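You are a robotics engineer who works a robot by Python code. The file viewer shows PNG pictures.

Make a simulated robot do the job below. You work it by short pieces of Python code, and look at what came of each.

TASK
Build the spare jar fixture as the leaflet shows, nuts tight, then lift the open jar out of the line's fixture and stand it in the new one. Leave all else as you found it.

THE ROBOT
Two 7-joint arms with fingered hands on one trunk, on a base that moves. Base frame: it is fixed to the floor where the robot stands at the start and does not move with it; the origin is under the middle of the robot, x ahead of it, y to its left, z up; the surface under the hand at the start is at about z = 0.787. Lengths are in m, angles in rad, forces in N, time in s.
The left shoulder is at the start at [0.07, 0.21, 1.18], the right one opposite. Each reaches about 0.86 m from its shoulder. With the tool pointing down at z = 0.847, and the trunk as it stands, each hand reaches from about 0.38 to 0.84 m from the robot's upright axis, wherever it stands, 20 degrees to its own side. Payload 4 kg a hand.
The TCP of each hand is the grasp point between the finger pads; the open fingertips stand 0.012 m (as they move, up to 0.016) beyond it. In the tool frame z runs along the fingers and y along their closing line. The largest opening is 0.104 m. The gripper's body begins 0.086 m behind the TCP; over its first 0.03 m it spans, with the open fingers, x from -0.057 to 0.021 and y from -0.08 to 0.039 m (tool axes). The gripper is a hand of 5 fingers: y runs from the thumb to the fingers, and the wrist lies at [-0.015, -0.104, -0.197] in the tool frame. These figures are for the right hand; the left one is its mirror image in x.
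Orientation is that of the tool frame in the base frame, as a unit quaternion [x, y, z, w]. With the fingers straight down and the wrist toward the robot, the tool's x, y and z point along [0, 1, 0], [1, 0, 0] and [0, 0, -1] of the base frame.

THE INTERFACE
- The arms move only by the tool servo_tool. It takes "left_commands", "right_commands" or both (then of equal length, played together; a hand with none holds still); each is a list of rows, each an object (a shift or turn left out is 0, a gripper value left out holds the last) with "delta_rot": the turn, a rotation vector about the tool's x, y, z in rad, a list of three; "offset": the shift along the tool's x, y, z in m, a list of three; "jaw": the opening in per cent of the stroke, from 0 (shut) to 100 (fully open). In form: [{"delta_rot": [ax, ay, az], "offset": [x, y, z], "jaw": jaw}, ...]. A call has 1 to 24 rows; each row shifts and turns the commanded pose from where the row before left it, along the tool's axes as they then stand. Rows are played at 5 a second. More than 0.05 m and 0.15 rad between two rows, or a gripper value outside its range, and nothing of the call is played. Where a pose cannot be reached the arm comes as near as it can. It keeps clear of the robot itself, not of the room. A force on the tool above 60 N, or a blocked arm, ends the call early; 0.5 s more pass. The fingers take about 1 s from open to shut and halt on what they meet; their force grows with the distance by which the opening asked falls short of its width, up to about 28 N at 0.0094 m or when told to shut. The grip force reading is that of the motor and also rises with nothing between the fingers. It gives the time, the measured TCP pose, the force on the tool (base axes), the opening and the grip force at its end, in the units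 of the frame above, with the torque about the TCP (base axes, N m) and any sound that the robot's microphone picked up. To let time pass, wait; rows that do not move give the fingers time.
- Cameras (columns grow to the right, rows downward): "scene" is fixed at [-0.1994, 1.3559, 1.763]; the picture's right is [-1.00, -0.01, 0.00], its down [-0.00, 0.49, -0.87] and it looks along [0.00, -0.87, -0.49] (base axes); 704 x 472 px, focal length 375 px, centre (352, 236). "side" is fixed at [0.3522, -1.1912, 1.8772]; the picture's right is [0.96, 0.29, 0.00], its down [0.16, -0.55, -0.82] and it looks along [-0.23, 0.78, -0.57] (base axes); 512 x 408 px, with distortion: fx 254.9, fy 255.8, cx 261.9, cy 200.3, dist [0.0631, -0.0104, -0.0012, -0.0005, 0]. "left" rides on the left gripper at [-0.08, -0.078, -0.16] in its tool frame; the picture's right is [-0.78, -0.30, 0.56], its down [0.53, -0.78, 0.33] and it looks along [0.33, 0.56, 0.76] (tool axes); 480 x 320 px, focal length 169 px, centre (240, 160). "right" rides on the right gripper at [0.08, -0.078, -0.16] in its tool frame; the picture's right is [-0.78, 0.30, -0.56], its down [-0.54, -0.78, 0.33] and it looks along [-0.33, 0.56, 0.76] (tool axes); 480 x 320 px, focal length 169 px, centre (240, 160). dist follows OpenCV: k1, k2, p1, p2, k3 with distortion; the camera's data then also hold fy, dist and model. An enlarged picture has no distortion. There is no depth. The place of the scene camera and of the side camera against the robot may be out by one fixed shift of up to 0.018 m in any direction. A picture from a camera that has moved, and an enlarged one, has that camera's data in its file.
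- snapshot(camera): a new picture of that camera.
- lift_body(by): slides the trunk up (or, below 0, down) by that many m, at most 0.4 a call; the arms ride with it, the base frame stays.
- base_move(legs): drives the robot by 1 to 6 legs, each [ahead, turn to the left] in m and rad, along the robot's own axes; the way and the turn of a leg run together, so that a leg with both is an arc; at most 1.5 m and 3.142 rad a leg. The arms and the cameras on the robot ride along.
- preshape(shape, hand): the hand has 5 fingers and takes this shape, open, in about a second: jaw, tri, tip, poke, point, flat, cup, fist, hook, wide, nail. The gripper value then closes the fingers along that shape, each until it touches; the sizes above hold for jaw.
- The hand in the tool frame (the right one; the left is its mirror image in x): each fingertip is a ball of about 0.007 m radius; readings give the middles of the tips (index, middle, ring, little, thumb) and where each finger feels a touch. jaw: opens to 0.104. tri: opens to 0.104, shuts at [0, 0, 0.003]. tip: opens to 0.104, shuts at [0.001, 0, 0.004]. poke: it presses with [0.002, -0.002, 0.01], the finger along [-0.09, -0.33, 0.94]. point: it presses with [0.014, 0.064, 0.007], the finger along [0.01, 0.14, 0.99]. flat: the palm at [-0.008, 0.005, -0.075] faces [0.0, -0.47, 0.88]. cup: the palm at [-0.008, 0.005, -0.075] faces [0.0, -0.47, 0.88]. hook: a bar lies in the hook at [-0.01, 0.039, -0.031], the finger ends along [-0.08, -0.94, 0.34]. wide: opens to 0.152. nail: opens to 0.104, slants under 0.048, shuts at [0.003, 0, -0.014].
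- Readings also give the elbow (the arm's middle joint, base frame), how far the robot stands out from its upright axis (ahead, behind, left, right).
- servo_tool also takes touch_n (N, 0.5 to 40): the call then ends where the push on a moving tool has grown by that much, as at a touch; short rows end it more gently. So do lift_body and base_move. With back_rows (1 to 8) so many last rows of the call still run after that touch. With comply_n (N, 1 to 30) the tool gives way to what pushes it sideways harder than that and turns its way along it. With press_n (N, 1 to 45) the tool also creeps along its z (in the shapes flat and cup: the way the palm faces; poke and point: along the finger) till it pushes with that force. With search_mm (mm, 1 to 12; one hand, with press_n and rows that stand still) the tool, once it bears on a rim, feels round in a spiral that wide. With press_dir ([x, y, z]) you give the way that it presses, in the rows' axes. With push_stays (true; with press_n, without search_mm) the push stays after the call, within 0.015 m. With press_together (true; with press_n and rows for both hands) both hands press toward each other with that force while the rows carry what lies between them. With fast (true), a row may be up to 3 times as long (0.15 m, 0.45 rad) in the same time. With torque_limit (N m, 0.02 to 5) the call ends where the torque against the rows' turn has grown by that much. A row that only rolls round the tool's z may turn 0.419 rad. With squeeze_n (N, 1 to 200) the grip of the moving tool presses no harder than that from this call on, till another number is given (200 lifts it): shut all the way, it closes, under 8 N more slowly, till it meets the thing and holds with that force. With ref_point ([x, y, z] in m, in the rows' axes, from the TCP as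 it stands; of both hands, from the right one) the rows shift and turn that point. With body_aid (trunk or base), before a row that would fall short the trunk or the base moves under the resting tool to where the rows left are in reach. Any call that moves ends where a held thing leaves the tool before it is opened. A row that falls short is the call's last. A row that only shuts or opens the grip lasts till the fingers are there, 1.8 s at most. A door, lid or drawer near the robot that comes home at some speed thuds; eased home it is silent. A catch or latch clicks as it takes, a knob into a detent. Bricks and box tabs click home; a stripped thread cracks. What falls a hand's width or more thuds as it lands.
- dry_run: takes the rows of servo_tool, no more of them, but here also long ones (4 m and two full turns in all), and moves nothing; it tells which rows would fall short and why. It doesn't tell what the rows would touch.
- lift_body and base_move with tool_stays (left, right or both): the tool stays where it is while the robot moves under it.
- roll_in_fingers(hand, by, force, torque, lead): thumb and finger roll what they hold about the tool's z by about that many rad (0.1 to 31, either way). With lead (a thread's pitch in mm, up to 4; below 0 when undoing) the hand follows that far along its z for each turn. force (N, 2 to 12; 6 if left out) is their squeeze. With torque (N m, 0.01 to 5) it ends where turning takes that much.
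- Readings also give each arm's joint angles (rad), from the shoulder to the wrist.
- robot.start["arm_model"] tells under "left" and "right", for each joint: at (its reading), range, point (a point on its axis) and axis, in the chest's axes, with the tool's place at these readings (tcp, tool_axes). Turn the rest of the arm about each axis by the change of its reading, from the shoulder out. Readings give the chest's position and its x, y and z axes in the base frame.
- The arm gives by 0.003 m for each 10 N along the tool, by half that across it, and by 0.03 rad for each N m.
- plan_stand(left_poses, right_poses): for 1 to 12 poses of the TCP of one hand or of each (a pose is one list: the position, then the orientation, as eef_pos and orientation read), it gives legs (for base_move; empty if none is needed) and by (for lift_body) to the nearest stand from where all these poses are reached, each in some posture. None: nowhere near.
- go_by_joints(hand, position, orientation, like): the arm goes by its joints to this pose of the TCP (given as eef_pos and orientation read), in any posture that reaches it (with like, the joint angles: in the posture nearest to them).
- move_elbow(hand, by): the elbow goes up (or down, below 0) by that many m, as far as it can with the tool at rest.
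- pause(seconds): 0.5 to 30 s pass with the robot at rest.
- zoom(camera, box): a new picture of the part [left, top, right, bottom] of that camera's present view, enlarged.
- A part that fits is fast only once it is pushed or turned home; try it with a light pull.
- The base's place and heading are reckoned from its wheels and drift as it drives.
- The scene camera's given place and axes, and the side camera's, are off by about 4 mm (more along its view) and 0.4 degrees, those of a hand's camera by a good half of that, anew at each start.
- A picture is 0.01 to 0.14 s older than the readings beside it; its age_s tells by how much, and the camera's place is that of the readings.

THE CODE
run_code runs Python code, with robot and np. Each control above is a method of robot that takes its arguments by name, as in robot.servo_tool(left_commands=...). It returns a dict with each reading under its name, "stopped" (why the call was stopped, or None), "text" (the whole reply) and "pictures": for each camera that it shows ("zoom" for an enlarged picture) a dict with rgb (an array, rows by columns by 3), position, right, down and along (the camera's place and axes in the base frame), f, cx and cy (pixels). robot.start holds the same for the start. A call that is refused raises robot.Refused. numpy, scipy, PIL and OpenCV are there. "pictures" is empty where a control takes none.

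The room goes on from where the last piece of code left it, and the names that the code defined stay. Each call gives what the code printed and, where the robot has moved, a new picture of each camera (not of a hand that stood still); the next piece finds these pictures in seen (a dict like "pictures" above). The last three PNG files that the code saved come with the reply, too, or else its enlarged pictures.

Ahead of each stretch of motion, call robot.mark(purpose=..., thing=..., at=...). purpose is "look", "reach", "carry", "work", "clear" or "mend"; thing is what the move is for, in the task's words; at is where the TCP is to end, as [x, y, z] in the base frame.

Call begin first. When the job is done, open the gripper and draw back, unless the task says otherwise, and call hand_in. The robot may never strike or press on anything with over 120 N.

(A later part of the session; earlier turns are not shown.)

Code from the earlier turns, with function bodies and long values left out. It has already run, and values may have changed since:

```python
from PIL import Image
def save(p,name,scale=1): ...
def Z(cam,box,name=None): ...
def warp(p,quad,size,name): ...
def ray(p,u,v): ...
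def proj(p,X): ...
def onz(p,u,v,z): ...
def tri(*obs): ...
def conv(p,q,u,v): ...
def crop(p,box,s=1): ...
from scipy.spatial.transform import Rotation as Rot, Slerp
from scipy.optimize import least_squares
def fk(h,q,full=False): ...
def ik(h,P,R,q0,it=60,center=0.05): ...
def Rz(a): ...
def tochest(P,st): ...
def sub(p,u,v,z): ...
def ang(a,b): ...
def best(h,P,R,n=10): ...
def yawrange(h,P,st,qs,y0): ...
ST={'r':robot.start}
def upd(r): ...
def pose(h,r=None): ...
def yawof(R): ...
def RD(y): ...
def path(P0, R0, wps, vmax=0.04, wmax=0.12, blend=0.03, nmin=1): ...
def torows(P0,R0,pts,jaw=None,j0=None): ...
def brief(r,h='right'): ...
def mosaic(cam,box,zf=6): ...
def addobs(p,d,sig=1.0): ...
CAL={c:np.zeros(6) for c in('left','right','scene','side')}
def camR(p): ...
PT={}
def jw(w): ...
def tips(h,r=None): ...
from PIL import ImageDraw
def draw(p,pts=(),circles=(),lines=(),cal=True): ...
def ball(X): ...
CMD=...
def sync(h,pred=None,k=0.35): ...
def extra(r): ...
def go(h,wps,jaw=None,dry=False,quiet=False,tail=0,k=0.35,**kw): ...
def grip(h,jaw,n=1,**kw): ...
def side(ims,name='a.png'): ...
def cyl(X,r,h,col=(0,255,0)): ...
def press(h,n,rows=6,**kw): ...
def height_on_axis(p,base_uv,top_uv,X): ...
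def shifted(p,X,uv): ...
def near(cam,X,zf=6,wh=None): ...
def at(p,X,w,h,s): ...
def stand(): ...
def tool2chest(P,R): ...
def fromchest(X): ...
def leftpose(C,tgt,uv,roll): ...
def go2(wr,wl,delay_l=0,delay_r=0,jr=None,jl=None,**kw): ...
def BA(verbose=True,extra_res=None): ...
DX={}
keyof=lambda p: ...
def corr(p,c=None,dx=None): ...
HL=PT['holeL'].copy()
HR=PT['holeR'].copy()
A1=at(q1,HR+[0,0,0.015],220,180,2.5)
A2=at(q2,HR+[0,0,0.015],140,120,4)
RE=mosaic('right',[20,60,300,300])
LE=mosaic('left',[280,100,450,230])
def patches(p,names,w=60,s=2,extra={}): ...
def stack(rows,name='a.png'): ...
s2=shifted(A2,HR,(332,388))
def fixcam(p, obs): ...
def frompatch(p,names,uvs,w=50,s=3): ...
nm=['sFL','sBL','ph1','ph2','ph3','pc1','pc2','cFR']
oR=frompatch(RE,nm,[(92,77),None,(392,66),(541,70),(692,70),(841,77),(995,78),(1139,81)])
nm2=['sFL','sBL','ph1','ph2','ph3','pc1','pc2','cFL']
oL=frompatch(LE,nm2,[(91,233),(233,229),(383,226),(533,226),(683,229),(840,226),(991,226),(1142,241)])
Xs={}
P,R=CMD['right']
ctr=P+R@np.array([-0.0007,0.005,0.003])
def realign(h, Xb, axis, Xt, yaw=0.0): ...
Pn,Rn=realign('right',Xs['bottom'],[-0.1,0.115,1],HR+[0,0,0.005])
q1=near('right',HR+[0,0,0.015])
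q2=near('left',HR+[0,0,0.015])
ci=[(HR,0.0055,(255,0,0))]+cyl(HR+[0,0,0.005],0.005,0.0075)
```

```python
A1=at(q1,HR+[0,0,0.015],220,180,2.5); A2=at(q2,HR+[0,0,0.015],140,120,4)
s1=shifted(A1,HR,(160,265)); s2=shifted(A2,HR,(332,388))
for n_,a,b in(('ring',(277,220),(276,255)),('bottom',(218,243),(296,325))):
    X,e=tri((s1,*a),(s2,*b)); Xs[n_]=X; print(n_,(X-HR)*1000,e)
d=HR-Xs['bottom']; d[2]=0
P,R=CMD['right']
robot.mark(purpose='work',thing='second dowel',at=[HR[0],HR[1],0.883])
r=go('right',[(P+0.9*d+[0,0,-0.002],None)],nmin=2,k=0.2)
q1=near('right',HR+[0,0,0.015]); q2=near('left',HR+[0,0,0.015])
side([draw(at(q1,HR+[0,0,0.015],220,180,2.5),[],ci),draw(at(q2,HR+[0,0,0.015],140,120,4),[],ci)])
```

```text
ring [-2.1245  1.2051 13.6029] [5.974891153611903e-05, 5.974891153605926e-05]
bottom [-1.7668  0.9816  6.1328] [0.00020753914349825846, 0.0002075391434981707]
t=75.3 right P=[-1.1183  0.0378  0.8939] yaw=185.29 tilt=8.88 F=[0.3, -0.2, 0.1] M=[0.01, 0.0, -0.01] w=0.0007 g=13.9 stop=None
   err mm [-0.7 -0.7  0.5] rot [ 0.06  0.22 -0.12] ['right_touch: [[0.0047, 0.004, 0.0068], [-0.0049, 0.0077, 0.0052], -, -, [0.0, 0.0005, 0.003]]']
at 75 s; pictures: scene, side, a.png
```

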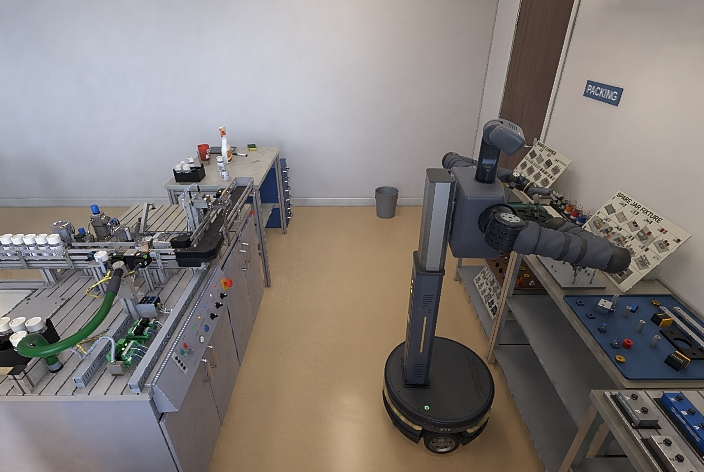

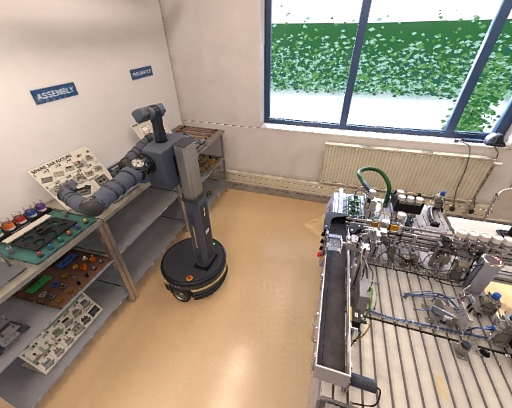

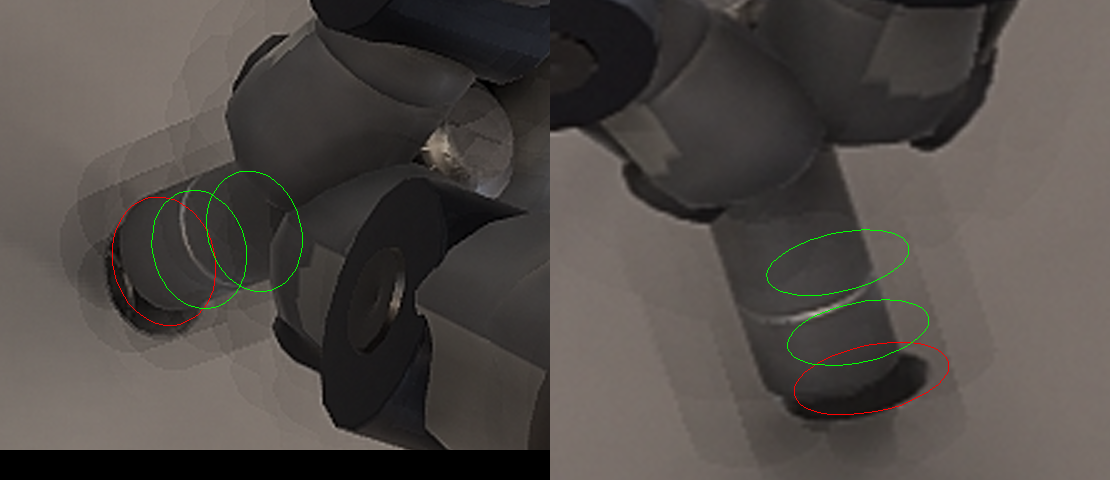

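```python
print(q2['position'],q2['along'],q2['cx'],q2['cy'],q2['f'],A2['position'],A2['along'],A2['f'])
qa=near('right',HR+[0,0,0.015]); qb=near('left',HR+[0,0,0.015])
print(qb['position'],qb['along'],qb['cx'],qb['cy'],qb['f'],qa['position'],q1['position'])
side([draw(at(qa,HR+[0,0,0.015],220,180,2.5),[],ci),draw(at(qb,HR+[0,0,0.015],140,120,4),[],ci)])
```

```text
[-0.9247 -0.2978  1.105 ] [-0.8882  0.2983 -0.3494] -553.4 288.8 1013.4 [-0.9229 -0.2972  1.1046] [-0.8881  0.2981 -0.35  ] 4058.4
[-0.9247 -0.2978  1.105 ] [-0.8882  0.2983 -0.3494] -553.4 288.8 1013.4 [-1.0175 -0.0535  1.0344] [-1.0175 -0.0535  1.0344]
at 75 s; pictures: a.png
```

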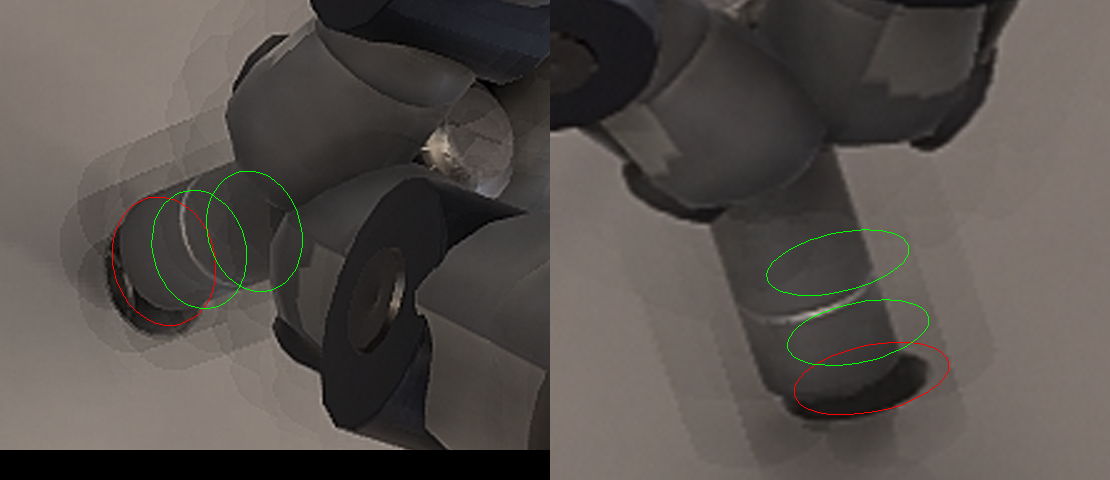

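```python
LFIX={k:LE[k] for k in('position','right','down','along')}
_mosaic=mosaic
def mosaic(cam,box,zf=6):
    q=_mosaic(cam,box,zf)
    if cam=='left' and LFIX: q.update(LFIX)
    return q
A1=at(qa,HR+[0,0,0.015],220,180,2.5); A2=at(qb,HR+[0,0,0.015],140,120,4)
s1=shifted(A1,HR,(158,270)); s2=shifted(A2,HR,(307,387))
X,e=tri((s1,170,252),(s2,282,358)); print((X-HR)*1000,e)
d=HR-X; d[2]=0; P,R=CMD['right']; Pn=P+0.8*d
r=go('right',[(Pn+[0,0,-0.001],None),(Pn+[0,0,-0.016],None)],vmax=0.003,touch_n=5,blend=0)
xy=Pn.copy(); Rt=R.copy()
q1=near('right',HR+[0,0,0.015]); q2=near('left',HR+[0,0,0.015])
side([draw(at(q1,HR+[0,0,0.015],220,180,2),[],ci[:1]),draw(at(q2,HR+[0,0,0.015],140,120,3),[],ci[:1])])
```

```text
[ 0.2544 -2.0981  4.6163] [0.00035253926256495136, 0.0003525392625646917]
t=76.8 right P=[-1.1175  0.0405  0.8891] yaw=185.28 tilt=8.76 F=[0.6, -0.8, -0.2] M=[0.02, -0.02, -0.01] w=0.0016 g=14.0 stop=stopped in row 5 (right hand): the force on the tool changed by as much as was asked; the commanded pose now lies on the row's line, as far along as the tool got
   err mm [ 0.5  0.4 11.6] rot [-0.03  0.09 -0.1 ] ['right_touch: [[0.0055, 0.0076, -0.0012], -, -, -, -]', "stopped in row 5 (right hand): the force on the tool changed by as much as was asked; the commanded pose now lies on the row's line, as far along as the tool got"]
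at 77 s; pictures: scene, right, side, a.png
```

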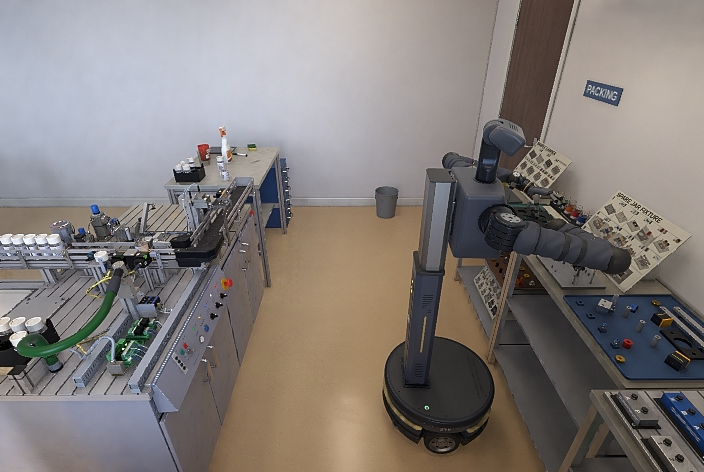

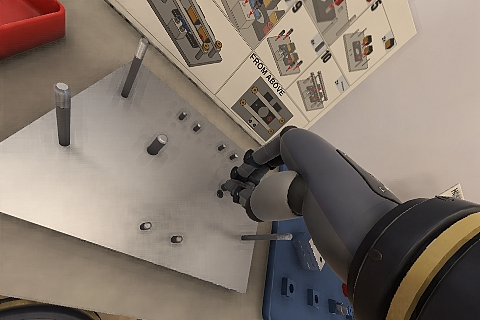

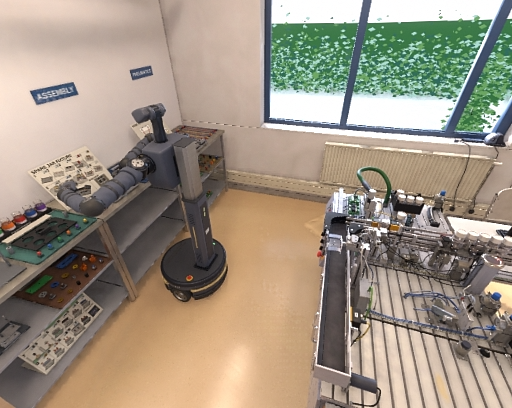

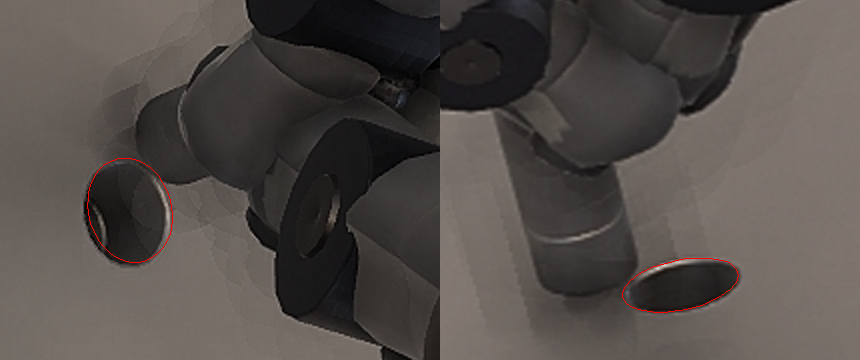

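```python
print(ST['r']['right_fingertips'])
Xg=HR+[-0.01,0,0.02]
A1=at(q1,Xg,240,200,2.5); A2=at(q2,Xg,150,150,4)
q3=near('scene',Xg); q4=near('side',Xg)
stack([[draw(A1,[],ci[:1]),draw(A2,[],ci[:1])],[draw(at(q3,Xg,120,100,4),[],ci[:1]),draw(at(q4,Xg,120,100,4),[],ci[:1])]])
```

```text
[[0.0075, 0.0018, 0.0025], [-0.0093, 0.0045, 0.0009], [-0.0254, -0.0042, -0.0658], [-0.037, -0.0049, -0.0719], [-0.0004, -0.0011, -0.0004]]
at 77 s; pictures: a.png
```

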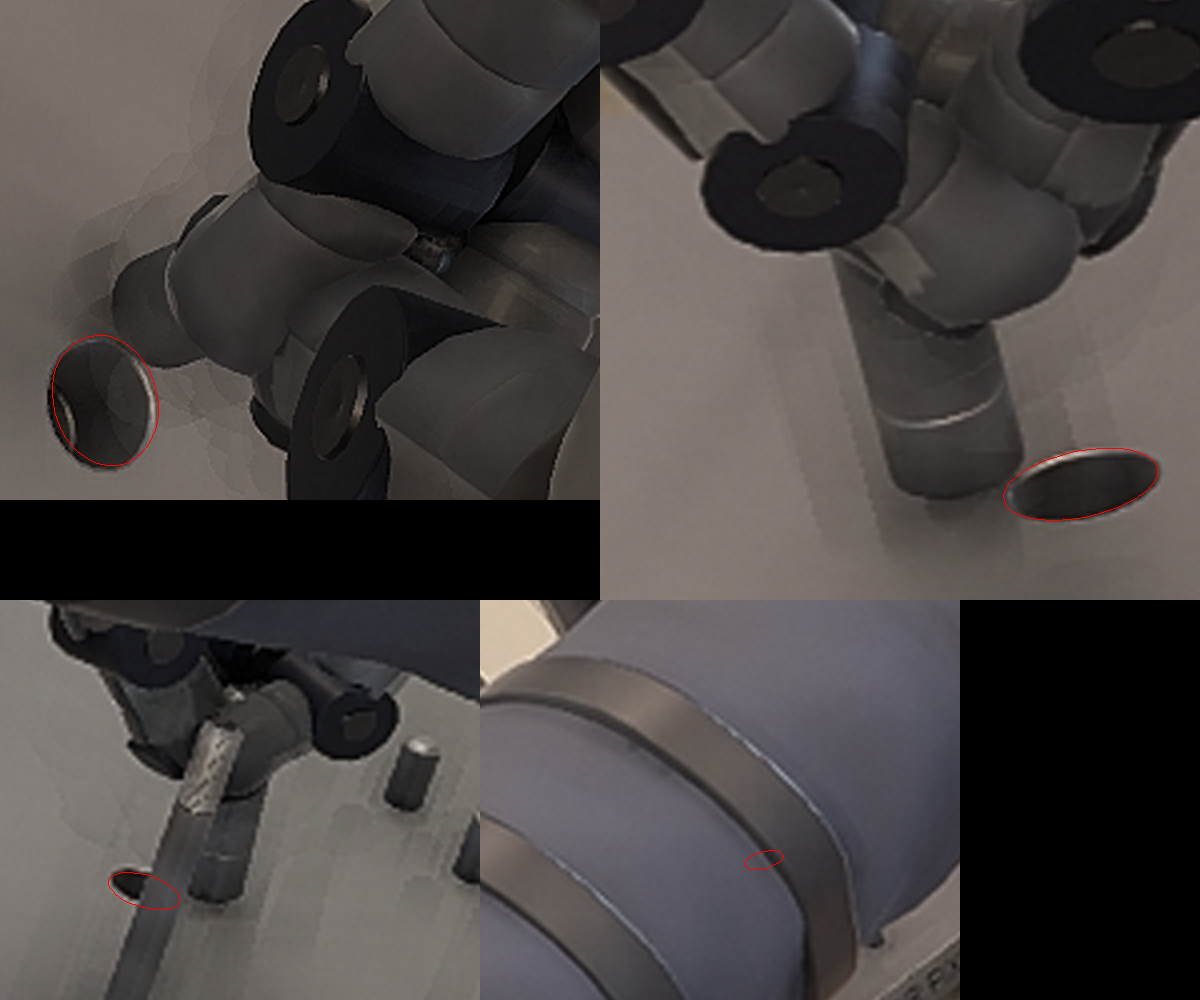

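```python
A3=at(q3,Xg,120,100,4)
s1=shifted(A1,HR,(103,404)); s2=shifted(A2,HR,(482,485)); s3=shifted(A3,HR,(146,286))
for n_,a,b,c in(('ring',(219,288),(338,397),(226,246)),('bottom',(165,305),(353,460),(216,288))):
    X,e=tri((s1,*a),(s2,*b),(s3,*c)); Xs[n_]=X; print(n_,(X-HR)*1000,np.round(e,5))
P,R=pose('right'); ax=Xs['ring']-Xs['bottom']; ax/=np.linalg.norm(ax); print('axis',ax,'top in tool',R.T@(Xs['bottom']+ax*0.036-P),'at 25',R.T@(Xs['bottom']+ax*0.027-P))
robot.mark(purpose='mend',thing='second dowel',at=(P+[0,0,0.003]).tolist())
r=go('right',[(CMD['right'][0]+[0,0,0.003],None)],nmin=3,k=0.2)
q1=near('right',HR+[0,0,0.015]); q2=near('left',HR+[0,0,0.015]); q3=near('scene',Xg)
A1=at(q1,Xg,240,200,2.5); A2=at(q2,Xg,150,150,4); A3=at(q3,Xg,120,100,4)
side([draw(A1,[],ci[:1]),draw(A2,[],ci[:1]),draw(A3,[],ci[:1])])
```

```text
ring [-10.0248   0.5644   9.3868] [0.     0.0004 0.0004]
bottom [-10.6816   1.1281   1.3657] [0.0004 0.0004 0.0001]
axis [ 0.0814 -0.0699  0.9942] top in tool [ 0.0008  0.0122 -0.0052] at 25 [0.0012 0.012  0.0038]
t=77.7 right P=[-1.1176  0.0403  0.8936] yaw=185.29 tilt=8.88 F=[0.3, 0.2, -1.1] M=[0.01, -0.02, -0.01] w=0.001 g=14.1 stop=None
   err mm [-0.1 -0.2  1.5] rot [0.08 0.08 0.  ] ['right_touch: [[0.0044, 0.0066, -0.002], [-0.0047, 0.0092, -0.0022], -, -, -]']
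at 78 s; pictures: scene, side, a.png
```

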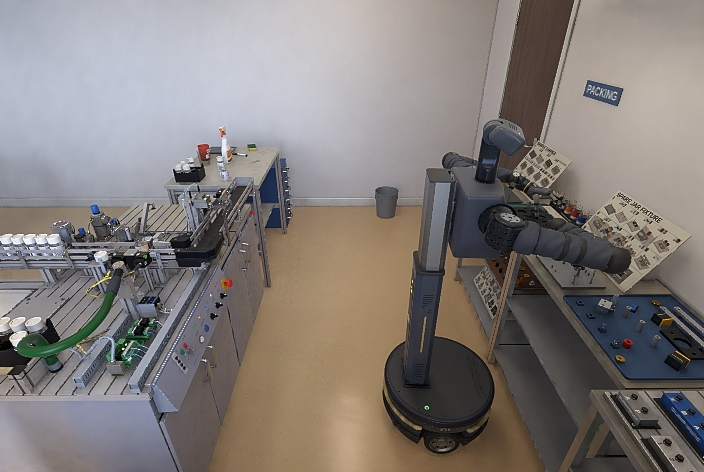

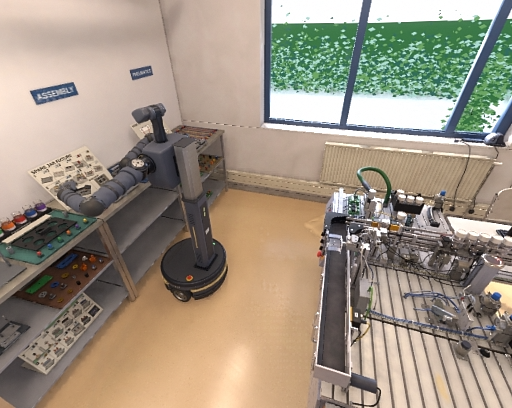

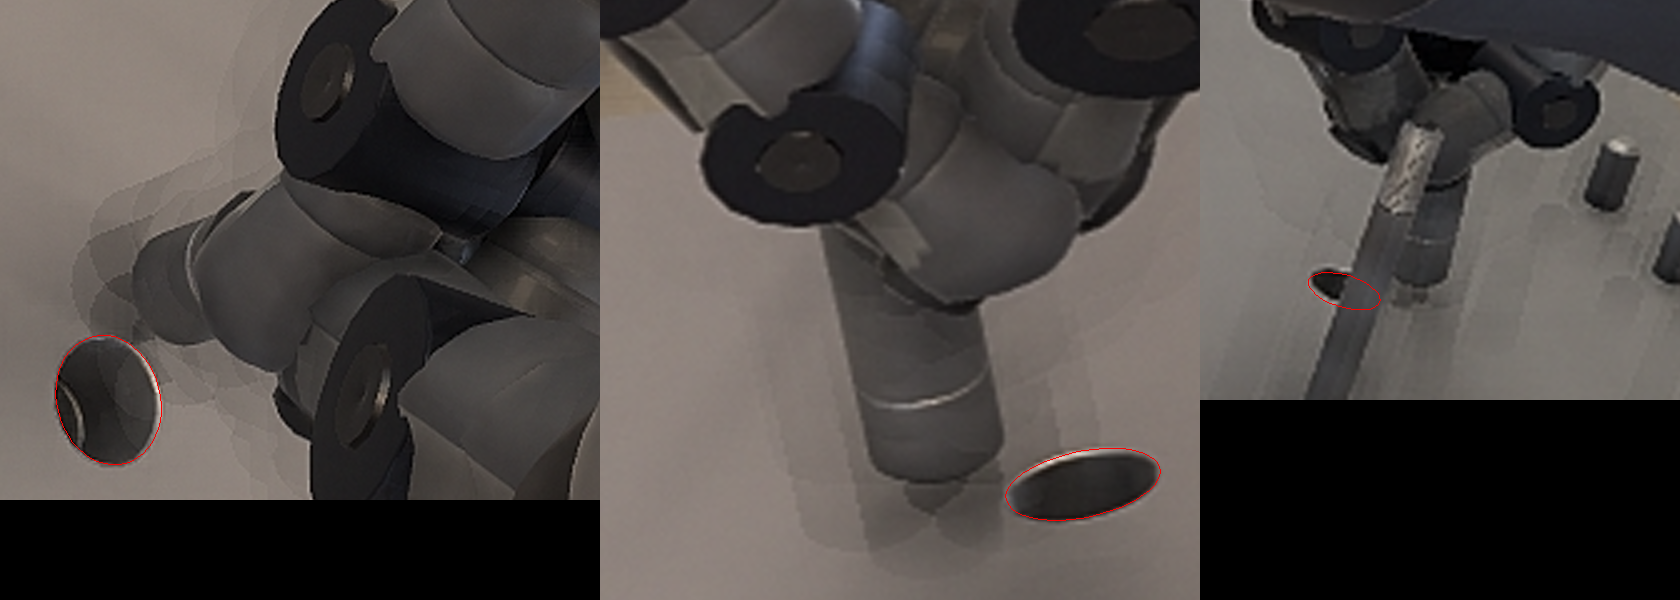

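```python
s1=shifted(A1,HR,(108,400)); s2=shifted(A2,HR,(484,485)); s3=shifted(A3,HR,(146,286))
for n_,a,b,c in(('ring',(238,268),(320,378),(230,230)),('bottom',(185,286),(334,443),(222,270))):
    X,e=tri((s1,*a),(s2,*b),(s3,*c)); Xs[n_]=X; print(n_,(X-HR)*1000,np.round(e,5))
ax=Xs['ring']-Xs['bottom']; ax/=np.linalg.norm(ax); print(ax)
Pn,Rn=realign('right',Xs['bottom'],[ax[0]*0.7,ax[1]*0.7,1],HR+[0,0,0.0045])
r=go('right',[(Pn,Rn)],nmin=4,k=0.2)
q1=near('right',HR+[0,0,0.015]); q2=near('left',HR+[0,0,0.015]); Xg=HR+[0,0,0.015]; q3=near('scene',Xg)
A1=at(q1,Xg,220,180,2.5); A2=at(q2,Xg,140,120,4); A3=at(q3,Xg,100,100,4)
ci=[(HR,0.0055,(255,0,0))]+cyl(HR+[0,0,0.0045],0.005,0.008)
side([draw(A1,[],ci),draw(A2,[],ci),draw(A3,[],ci[:1])])
```

```text
ring [-10.4326  -0.3512  12.1538] [0.0001 0.0003 0.0002]
bottom [-11.1674   0.1256   4.28  ] [0.0002 0.0001 0.0002]
[ 0.0928 -0.0602  0.9939]
t=78.7 right P=[-1.1086  0.0409  0.8949] yaw=185.09 tilt=4.68 F=[-0.4, 0.0, -0.6] M=[-0.01, -0.01, 0.0] w=0.001 g=14.4 stop=None
   err mm [-0.3 -0.7  1.4] rot [ 0.04 -0.06 -0.02] ['right_touch: [[0.0051, 0.007, -0.0025], [-0.0059, 0.009, -0.0015], -, -, -]']
at 79 s; pictures: scene, right, side, a.png
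```

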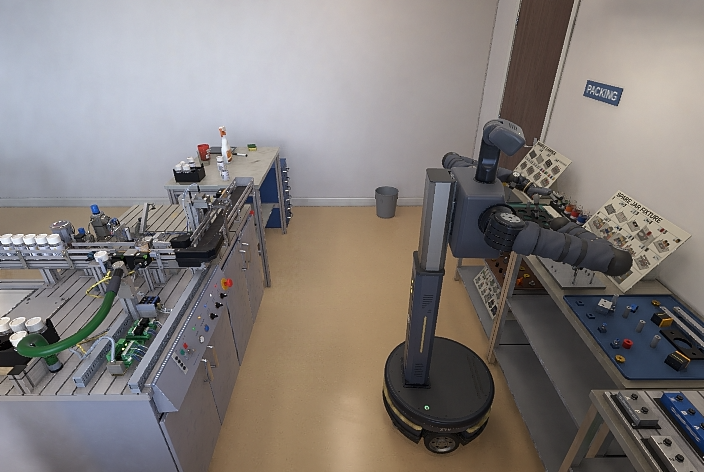

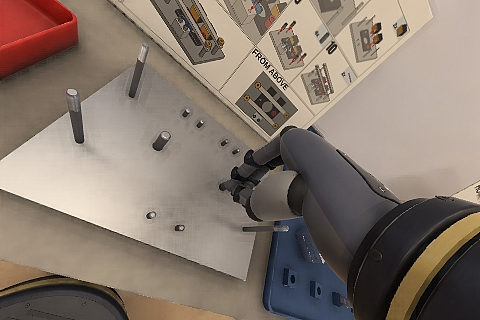

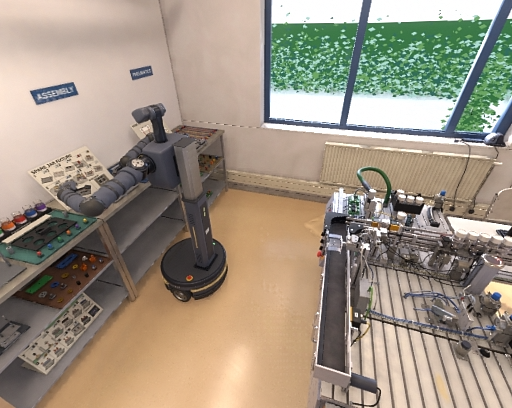

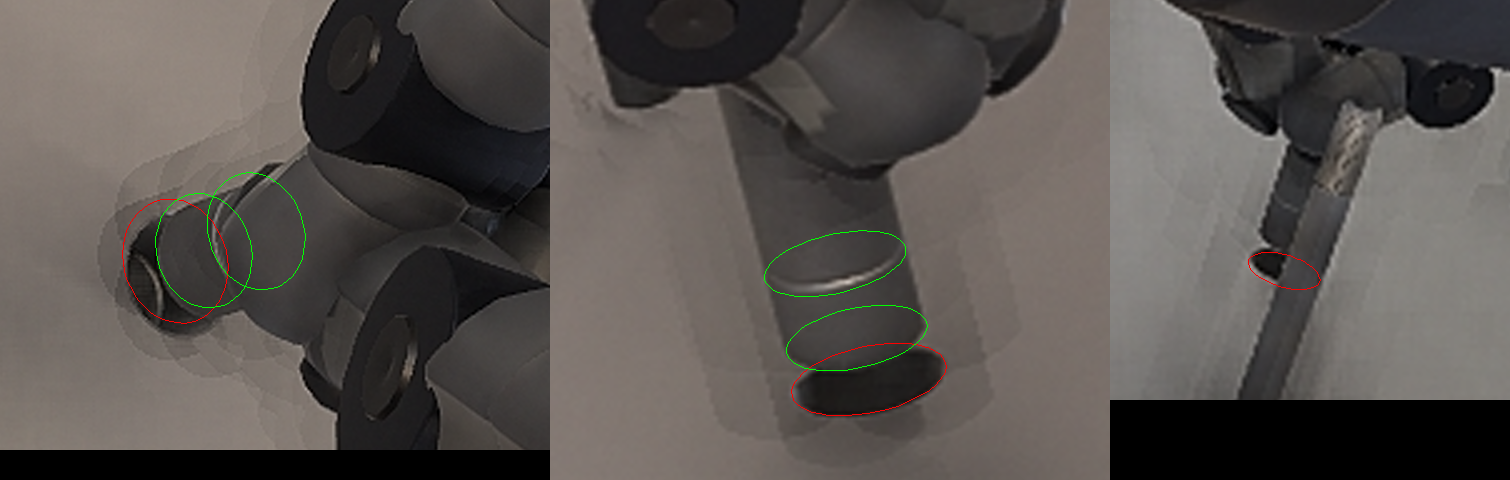

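```python
robot.mark(purpose='work',thing='second dowel',at=[HR[0]+0.012,HR[1],0.884])
P,R=CMD['right']; xy=P.copy(); Rt=R.copy()
r=go('right',[(P+[0,0,-0.0115],None)],vmax=0.002,touch_n=5)
q1=near('right',HR+[0,0,0.015]); q2=near('left',HR+[0,0,0.015]); q3=near('scene',Xg)
A1=at(q1,Xg,220,180,2); A2=at(q2,Xg,140,120,3); A3=at(q3,Xg,100,100,3.5)
side([draw(A1,[],ci[:1]),draw(A2,[],ci[:1]),draw(A3,[],ci[:1])])
```

```text
t=80.8 right P=[-1.1087  0.0403  0.8863] yaw=185.09 tilt=4.64 F=[0.6, -0.1, 0.7] M=[0.01, 0.01, -0.05] w=0.0009 g=13.9 stop=stopped in row 8 (right hand): the force on the tool changed by as much as was asked; the commanded pose now lies on the row's line, as far along as the tool got
   err mm [-0.3 -1.2  4.1] rot [-0.05  0.03 -0.01] ['right_touch: [[0.0057, 0.0067, -0.0026], [-0.0049, 0.0083, -0.0018], -, -, -]', "stopped in row 8 (right hand): the force on the tool changed by as much as was asked; the commanded pose now lies on the row's line, as far along as the tool got"]
at 81 s; pictures: scene, right, side, a.png
```

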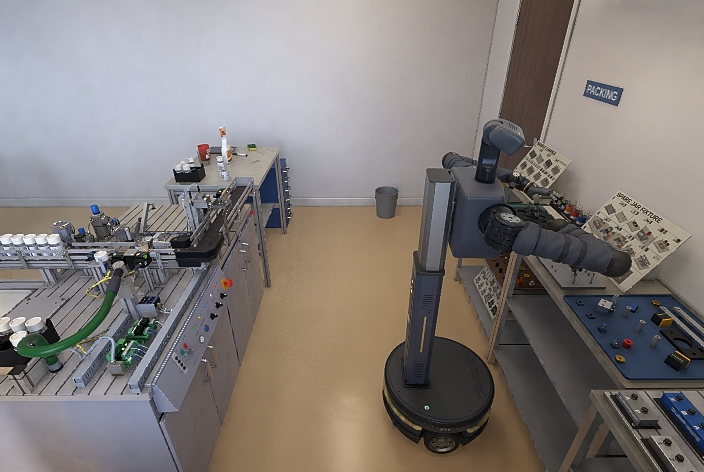

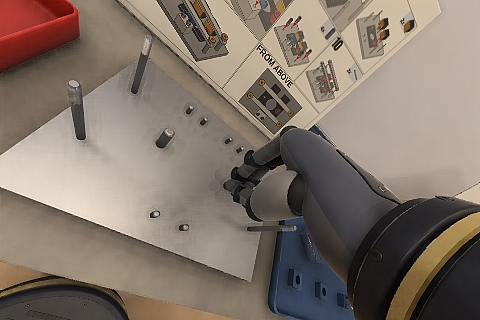

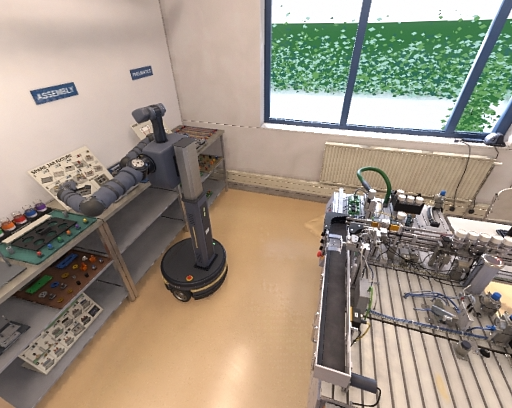

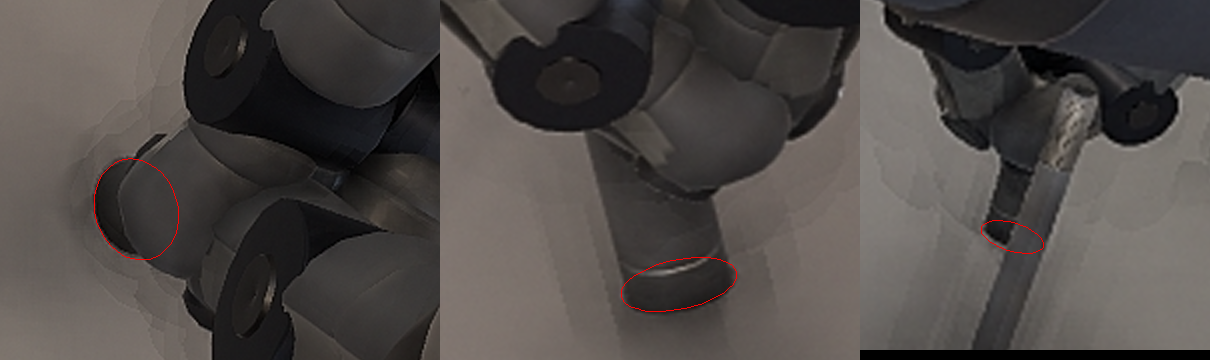

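```python
CMD['right']=(np.array([xy[0],xy[1]-0.0004,0.8858]),Rt)
r=go('right',[([xy[0],xy[1]-0.0004,0.8858-0.012],None)],vmax=0.002,touch_n=16)
q1=near('right',HR+[0,0,0.015]); q2=near('left',HR+[0,0,0.015]); q3=near('scene',Xg)
A1=at(q1,Xg,220,180,2); A2=at(q2,Xg,140,120,3); A3=at(q3,Xg,100,100,3.5)
side([draw(A1,[],ci[:1]),draw(A2,[],ci[:1]),draw(A3,[],ci[:1])])
```

```text
t=82.8 right P=[-1.1086  0.0406  0.8812] yaw=185.11 tilt=4.59 F=[0.9, 0.2, 13.0] M=[-0.02, 0.18, 0.0] w=0.001 g=14.2 stop=None
   err mm [-0.2 -0.5  7.4] rot [-0.4   0.5   0.01] ['right_touch: [[0.0046, 0.0076, -0.0044], [-0.0045, 0.0089, -0.0017], -, -, -]']
at 83 s; pictures: scene, right, side, a.png
```

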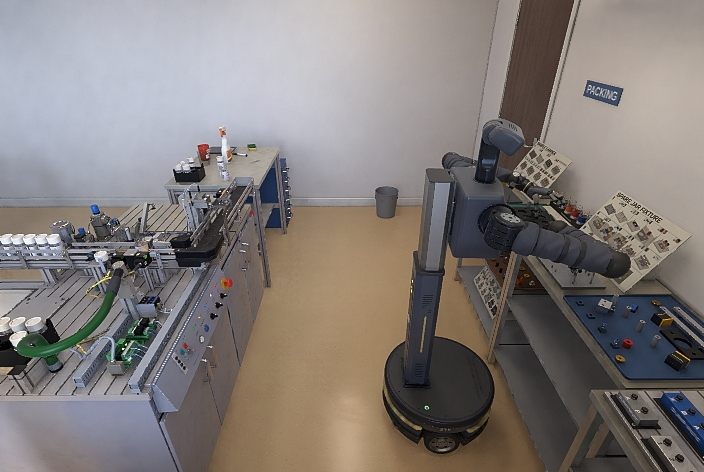

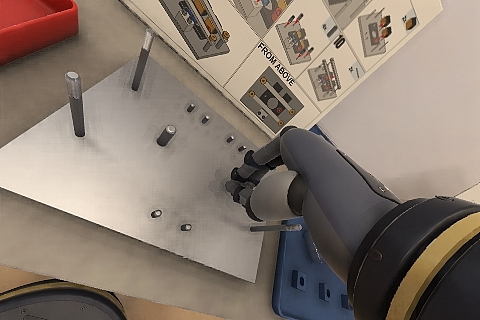

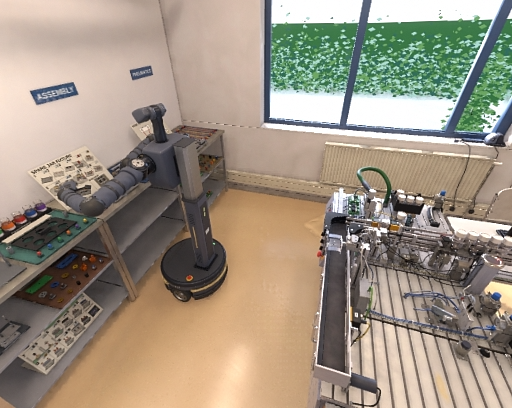

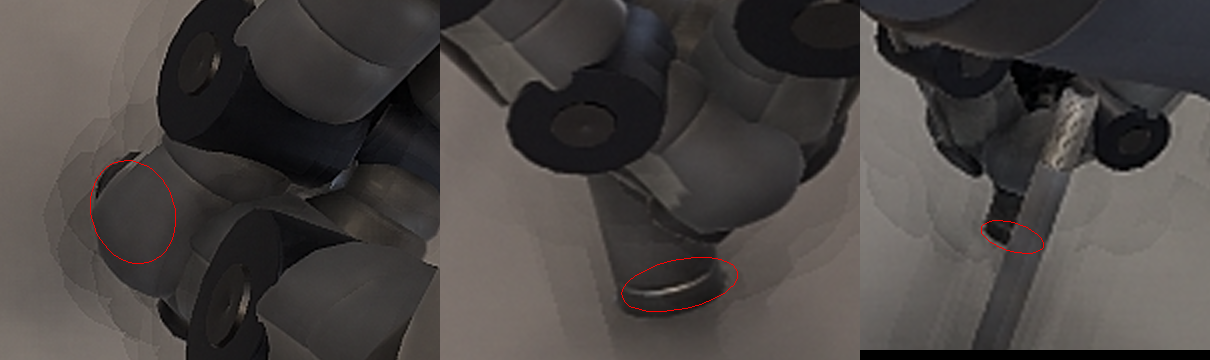

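```python
CMD['right']=(np.array([xy[0],xy[1]-0.0004,0.8738]),Rt)
r=go('right',[([xy[0],xy[1]-0.0004,0.8738-0.006],None)],vmax=0.002,tail=1)
CMD['right']=(np.array([xy[0],xy[1]-0.0004,0.8678]),Rt)
q2=near('left',HR+[0,0,0.015]); q3=near('scene',Xg)
A2=at(q2,Xg,140,120,3); A3=at(q3,Xg,100,100,3.5)
side([draw(A2,[],ci[:1]),draw(A3,[],ci[:1])])
```

```text
t=84.1 right P=[-1.1088  0.04    0.8754] yaw=185.11 tilt=4.67 F=[-0.2, 0.2, 12.4] M=[-0.02, 0.17, -0.01] w=0.001 g=13.8 stop=None
   err mm [-0.4 -1.1  7.6] rot [-0.41  0.66  0.02] ['right_touch: [[0.0049, 0.0082, -0.0053], [-0.0049, 0.0089, -0.0022], -, -, -]', 'heard: snap']
at 84 s; pictures: scene, right, side, a.png
```

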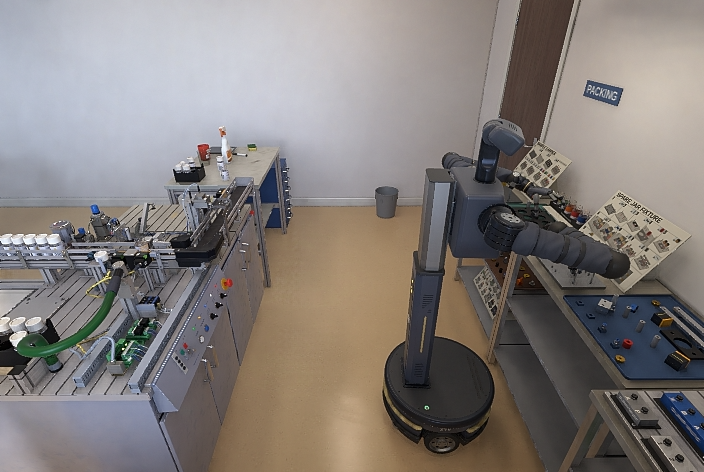

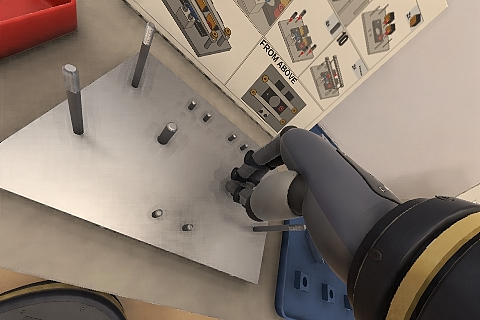

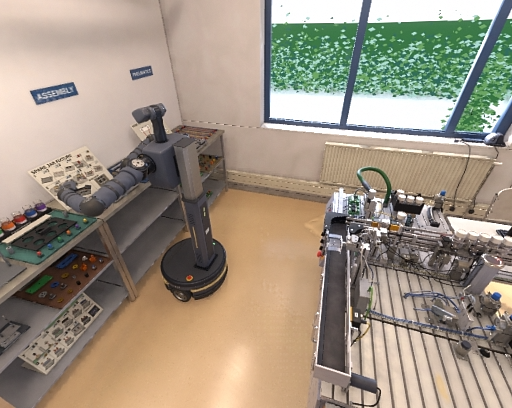

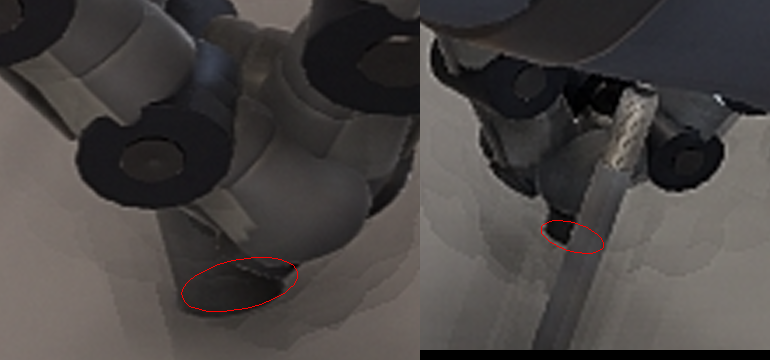

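```python
robot.mark(purpose='clear',thing='second dowel',at=[xy[0]-0.004,xy[1],0.877])
r=go('right',[([xy[0]-0.005,xy[1]-0.0004,0.8775],None)],jaw=jw(0.036),nmin=3,tail=3,k=0.2); print(r['right_fingertips'])
q1=near('right',HR+[0,0,0.015]); q2=near('left',HR+[0,0,0.015])
A1=at(q1,Xg,300,240,1.5); A2=at(q2,Xg,200,150,2.4)
side([draw(A1,[],ci[:1]+[(HR+[0,0,0.026],0.005)]),draw(A2,[],ci[:1]+[(HR+[0,0,0.026],0.005)])])
```

```text
t=85.7 right P=[-1.1152  0.0423  0.8768] yaw=185.17 tilt=4.47 F=[0.1, -0.8, 0.1] M=[-0.02, 0.0, -0.03] w=0.0376 g=0.1 stop=None
   err mm [-1.8  1.2 -0.7] rot [-0.12 -0.22  0.06] ['left_mean force: [-0.05, 0.07, 0.15]', 'right_mean force: [0.45, 0.11, 0.18]']
[[0.009, 0.0257, 0.0043], [-0.008, 0.0259, 0.004], [-0.0246, -0.0068, -0.0564], [-0.0355, -0.0077, -0.0623], [0.0004, -0.026, 0.0024]]
at 86 s; pictures: scene, right, side, a.png
```

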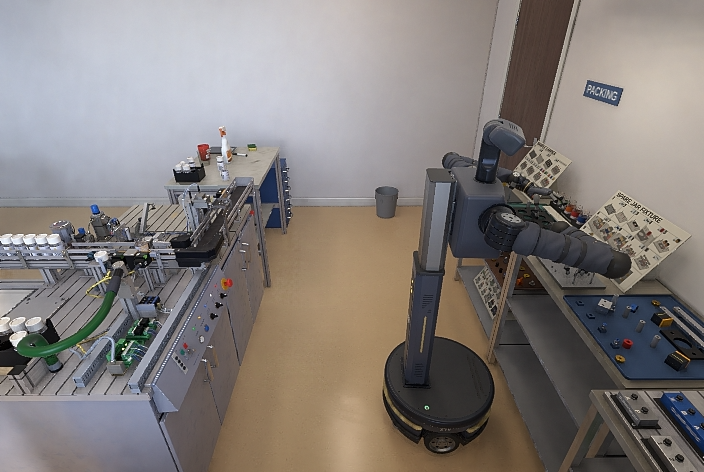

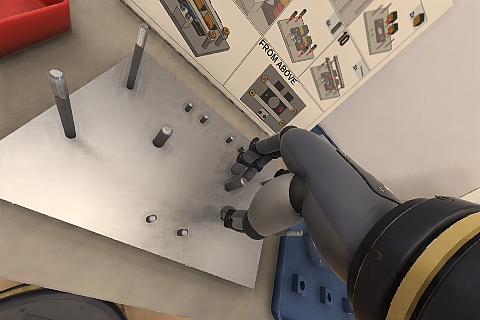

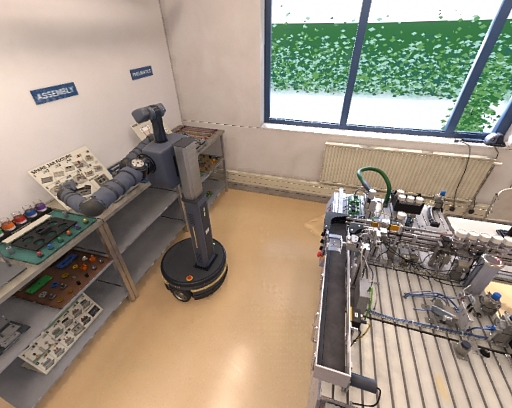

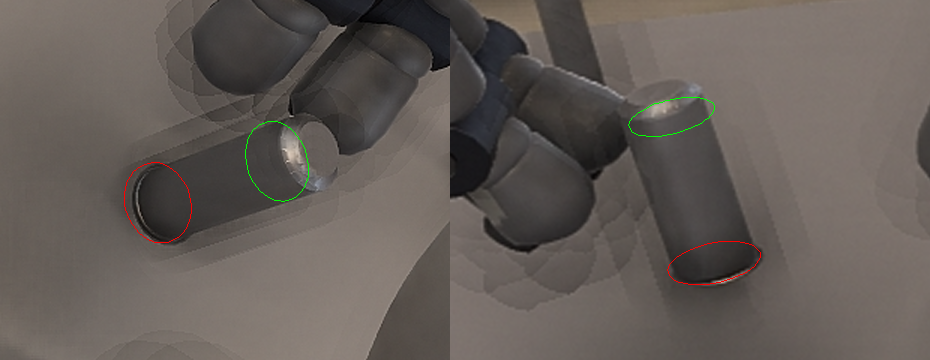

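```python
qa=near('right',HL+[0,0,0.015],6,(100,80)); qb=near('left',HL+[0,0,0.015]); qc=near('scene',HL+[0,0,0.015])
B1=at(qa,HL+[0,0,0.015],300,240,1.8); B2=at(qb,HL+[0,0,0.015],160,150,2.9); B3=at(qc,HL+[0,0,0.015],100,100,4)
cc=lambda H:[(H,0.0055,(255,0,0)),(H+[0,0,0.028],0.005),(H+[0,0,0.030],0.003)]
stack([[draw(B1,[],cc(HL)),draw(B2,[],cc(HL)),draw(B3,[],cc(HL))],[draw(at(q1,Xg,300,240,1.8),[],cc(HR)),draw(at(q2,Xg,160,150,2.9),[],cc(HR))]])
```

```text
at 86 s; pictures: a.png
```

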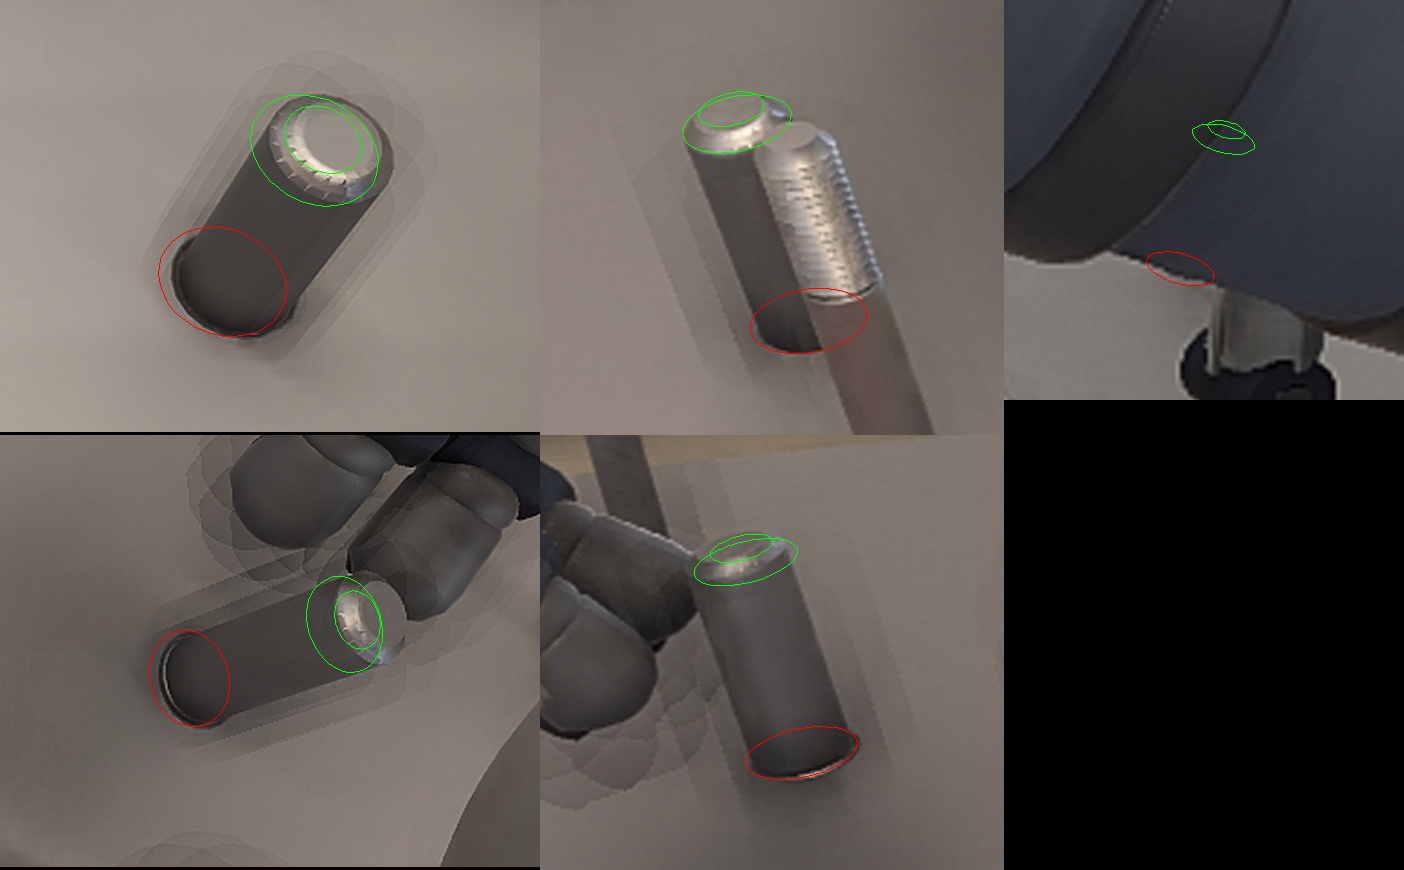

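```python
Rw=RD(185); top=HR+[-0.0008,0.0008,0.031]; Pp=top-Rw@np.array([0.0004,-0.026,0.0024])+[0,0,0.007]
robot.mark(purpose='work',thing='second dowel',at=Pp.tolist())
P=CMD['right'][0]
r=go('right',[([P[0]-0.002,P[1],0.906],Rw),([Pp[0],Pp[1],0.906],None),([Pp[0],Pp[1],Pp[2]+0.002],None)],vmax=0.012,blend=0.006)
q1=near('right',top); q2=near('left',top); T=tips('right')
side([draw(at(q1,top,300,240,1.5),[],cc(HR)+[ball(T[4])]),draw(at(q2,top,160,150,2.4),[],cc(HR)+[ball(T[4])])])
```

```text
t=87.4 right P=[-1.1486  0.0387  0.9006] yaw=185.11 tilt=0.11 F=[0.1, 0.4, 0.2] M=[-0.01, 0.01, -0.02] w=0.0374 g=0.0 stop=None
   err mm [-0.6  0.3  0.1] rot [ 0.08 -0.08  0.11] []
at 87 s; pictures: scene, right, side, a.png
```

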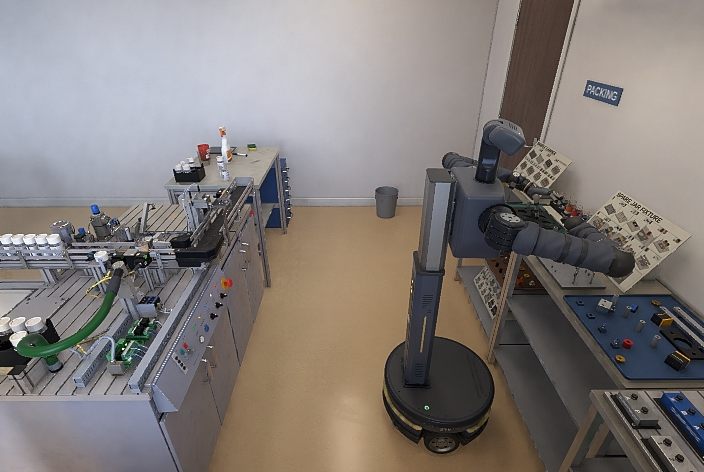

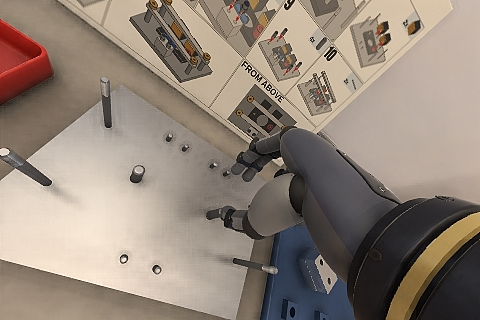

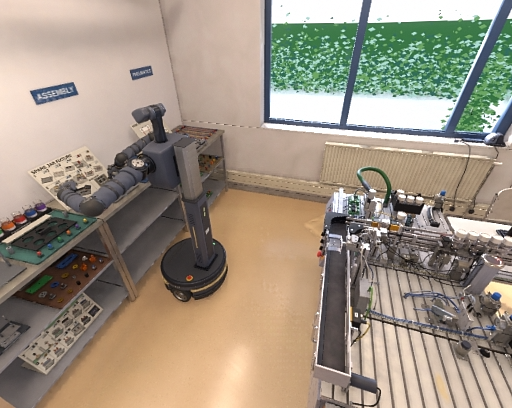

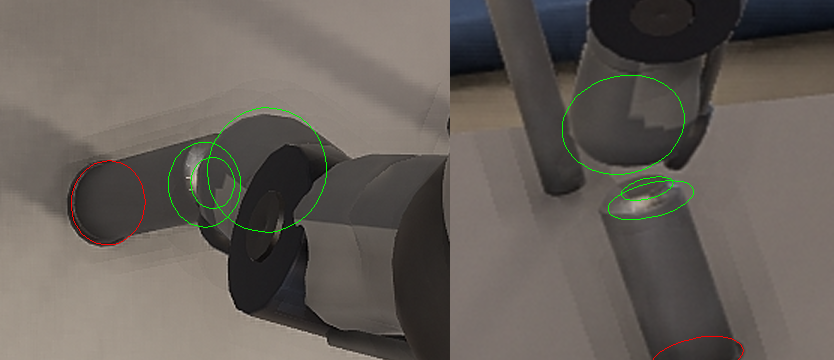

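```python
def push(h,n,rows=7,**kw):
    # press along the tool, then keep the commanded pose in step (x,y stay; z lies deeper by the give)
    P,R=CMD[h]
    r=upd(robot.servo_tool(**{h+'_commands':[{}]*rows},press_n=n,**kw)); brief(r,h); print('   ',[e for e in extra(r) if 'left_mean' not in e])
    Pm,_=pose(h); CMD[h]=(np.array([P[0],P[1],Pm[2]-0.00056*max(0,r[h+'_ft_force'][2])]),R); return r
r=push('right',20,8)
q1=near('right',top); q2=near('left',HR+[0,0,0.015])
side([draw(at(q1,HR+[0,0,0.015],260,200,1.8),[],cc(HR)),draw(at(q2,HR+[0,0,0.015],160,150,2.4),[],cc(HR))])
```

```text
t=89.3 right P=[-1.147   0.0374  0.8944] yaw=185.27 tilt=0.57 F=[1.6, 0.5, 20.5] M=[0.08, -0.55, 0.02] w=0.0372 g=0.1 stop=None
    ['right_mean force: [1.44, 0.26, 14.73]', 'right_touch: [-, -, -, -, [-0.0012, -0.0263, 0.0104]]']
at 89 s; pictures: scene, right, side, a.png
```

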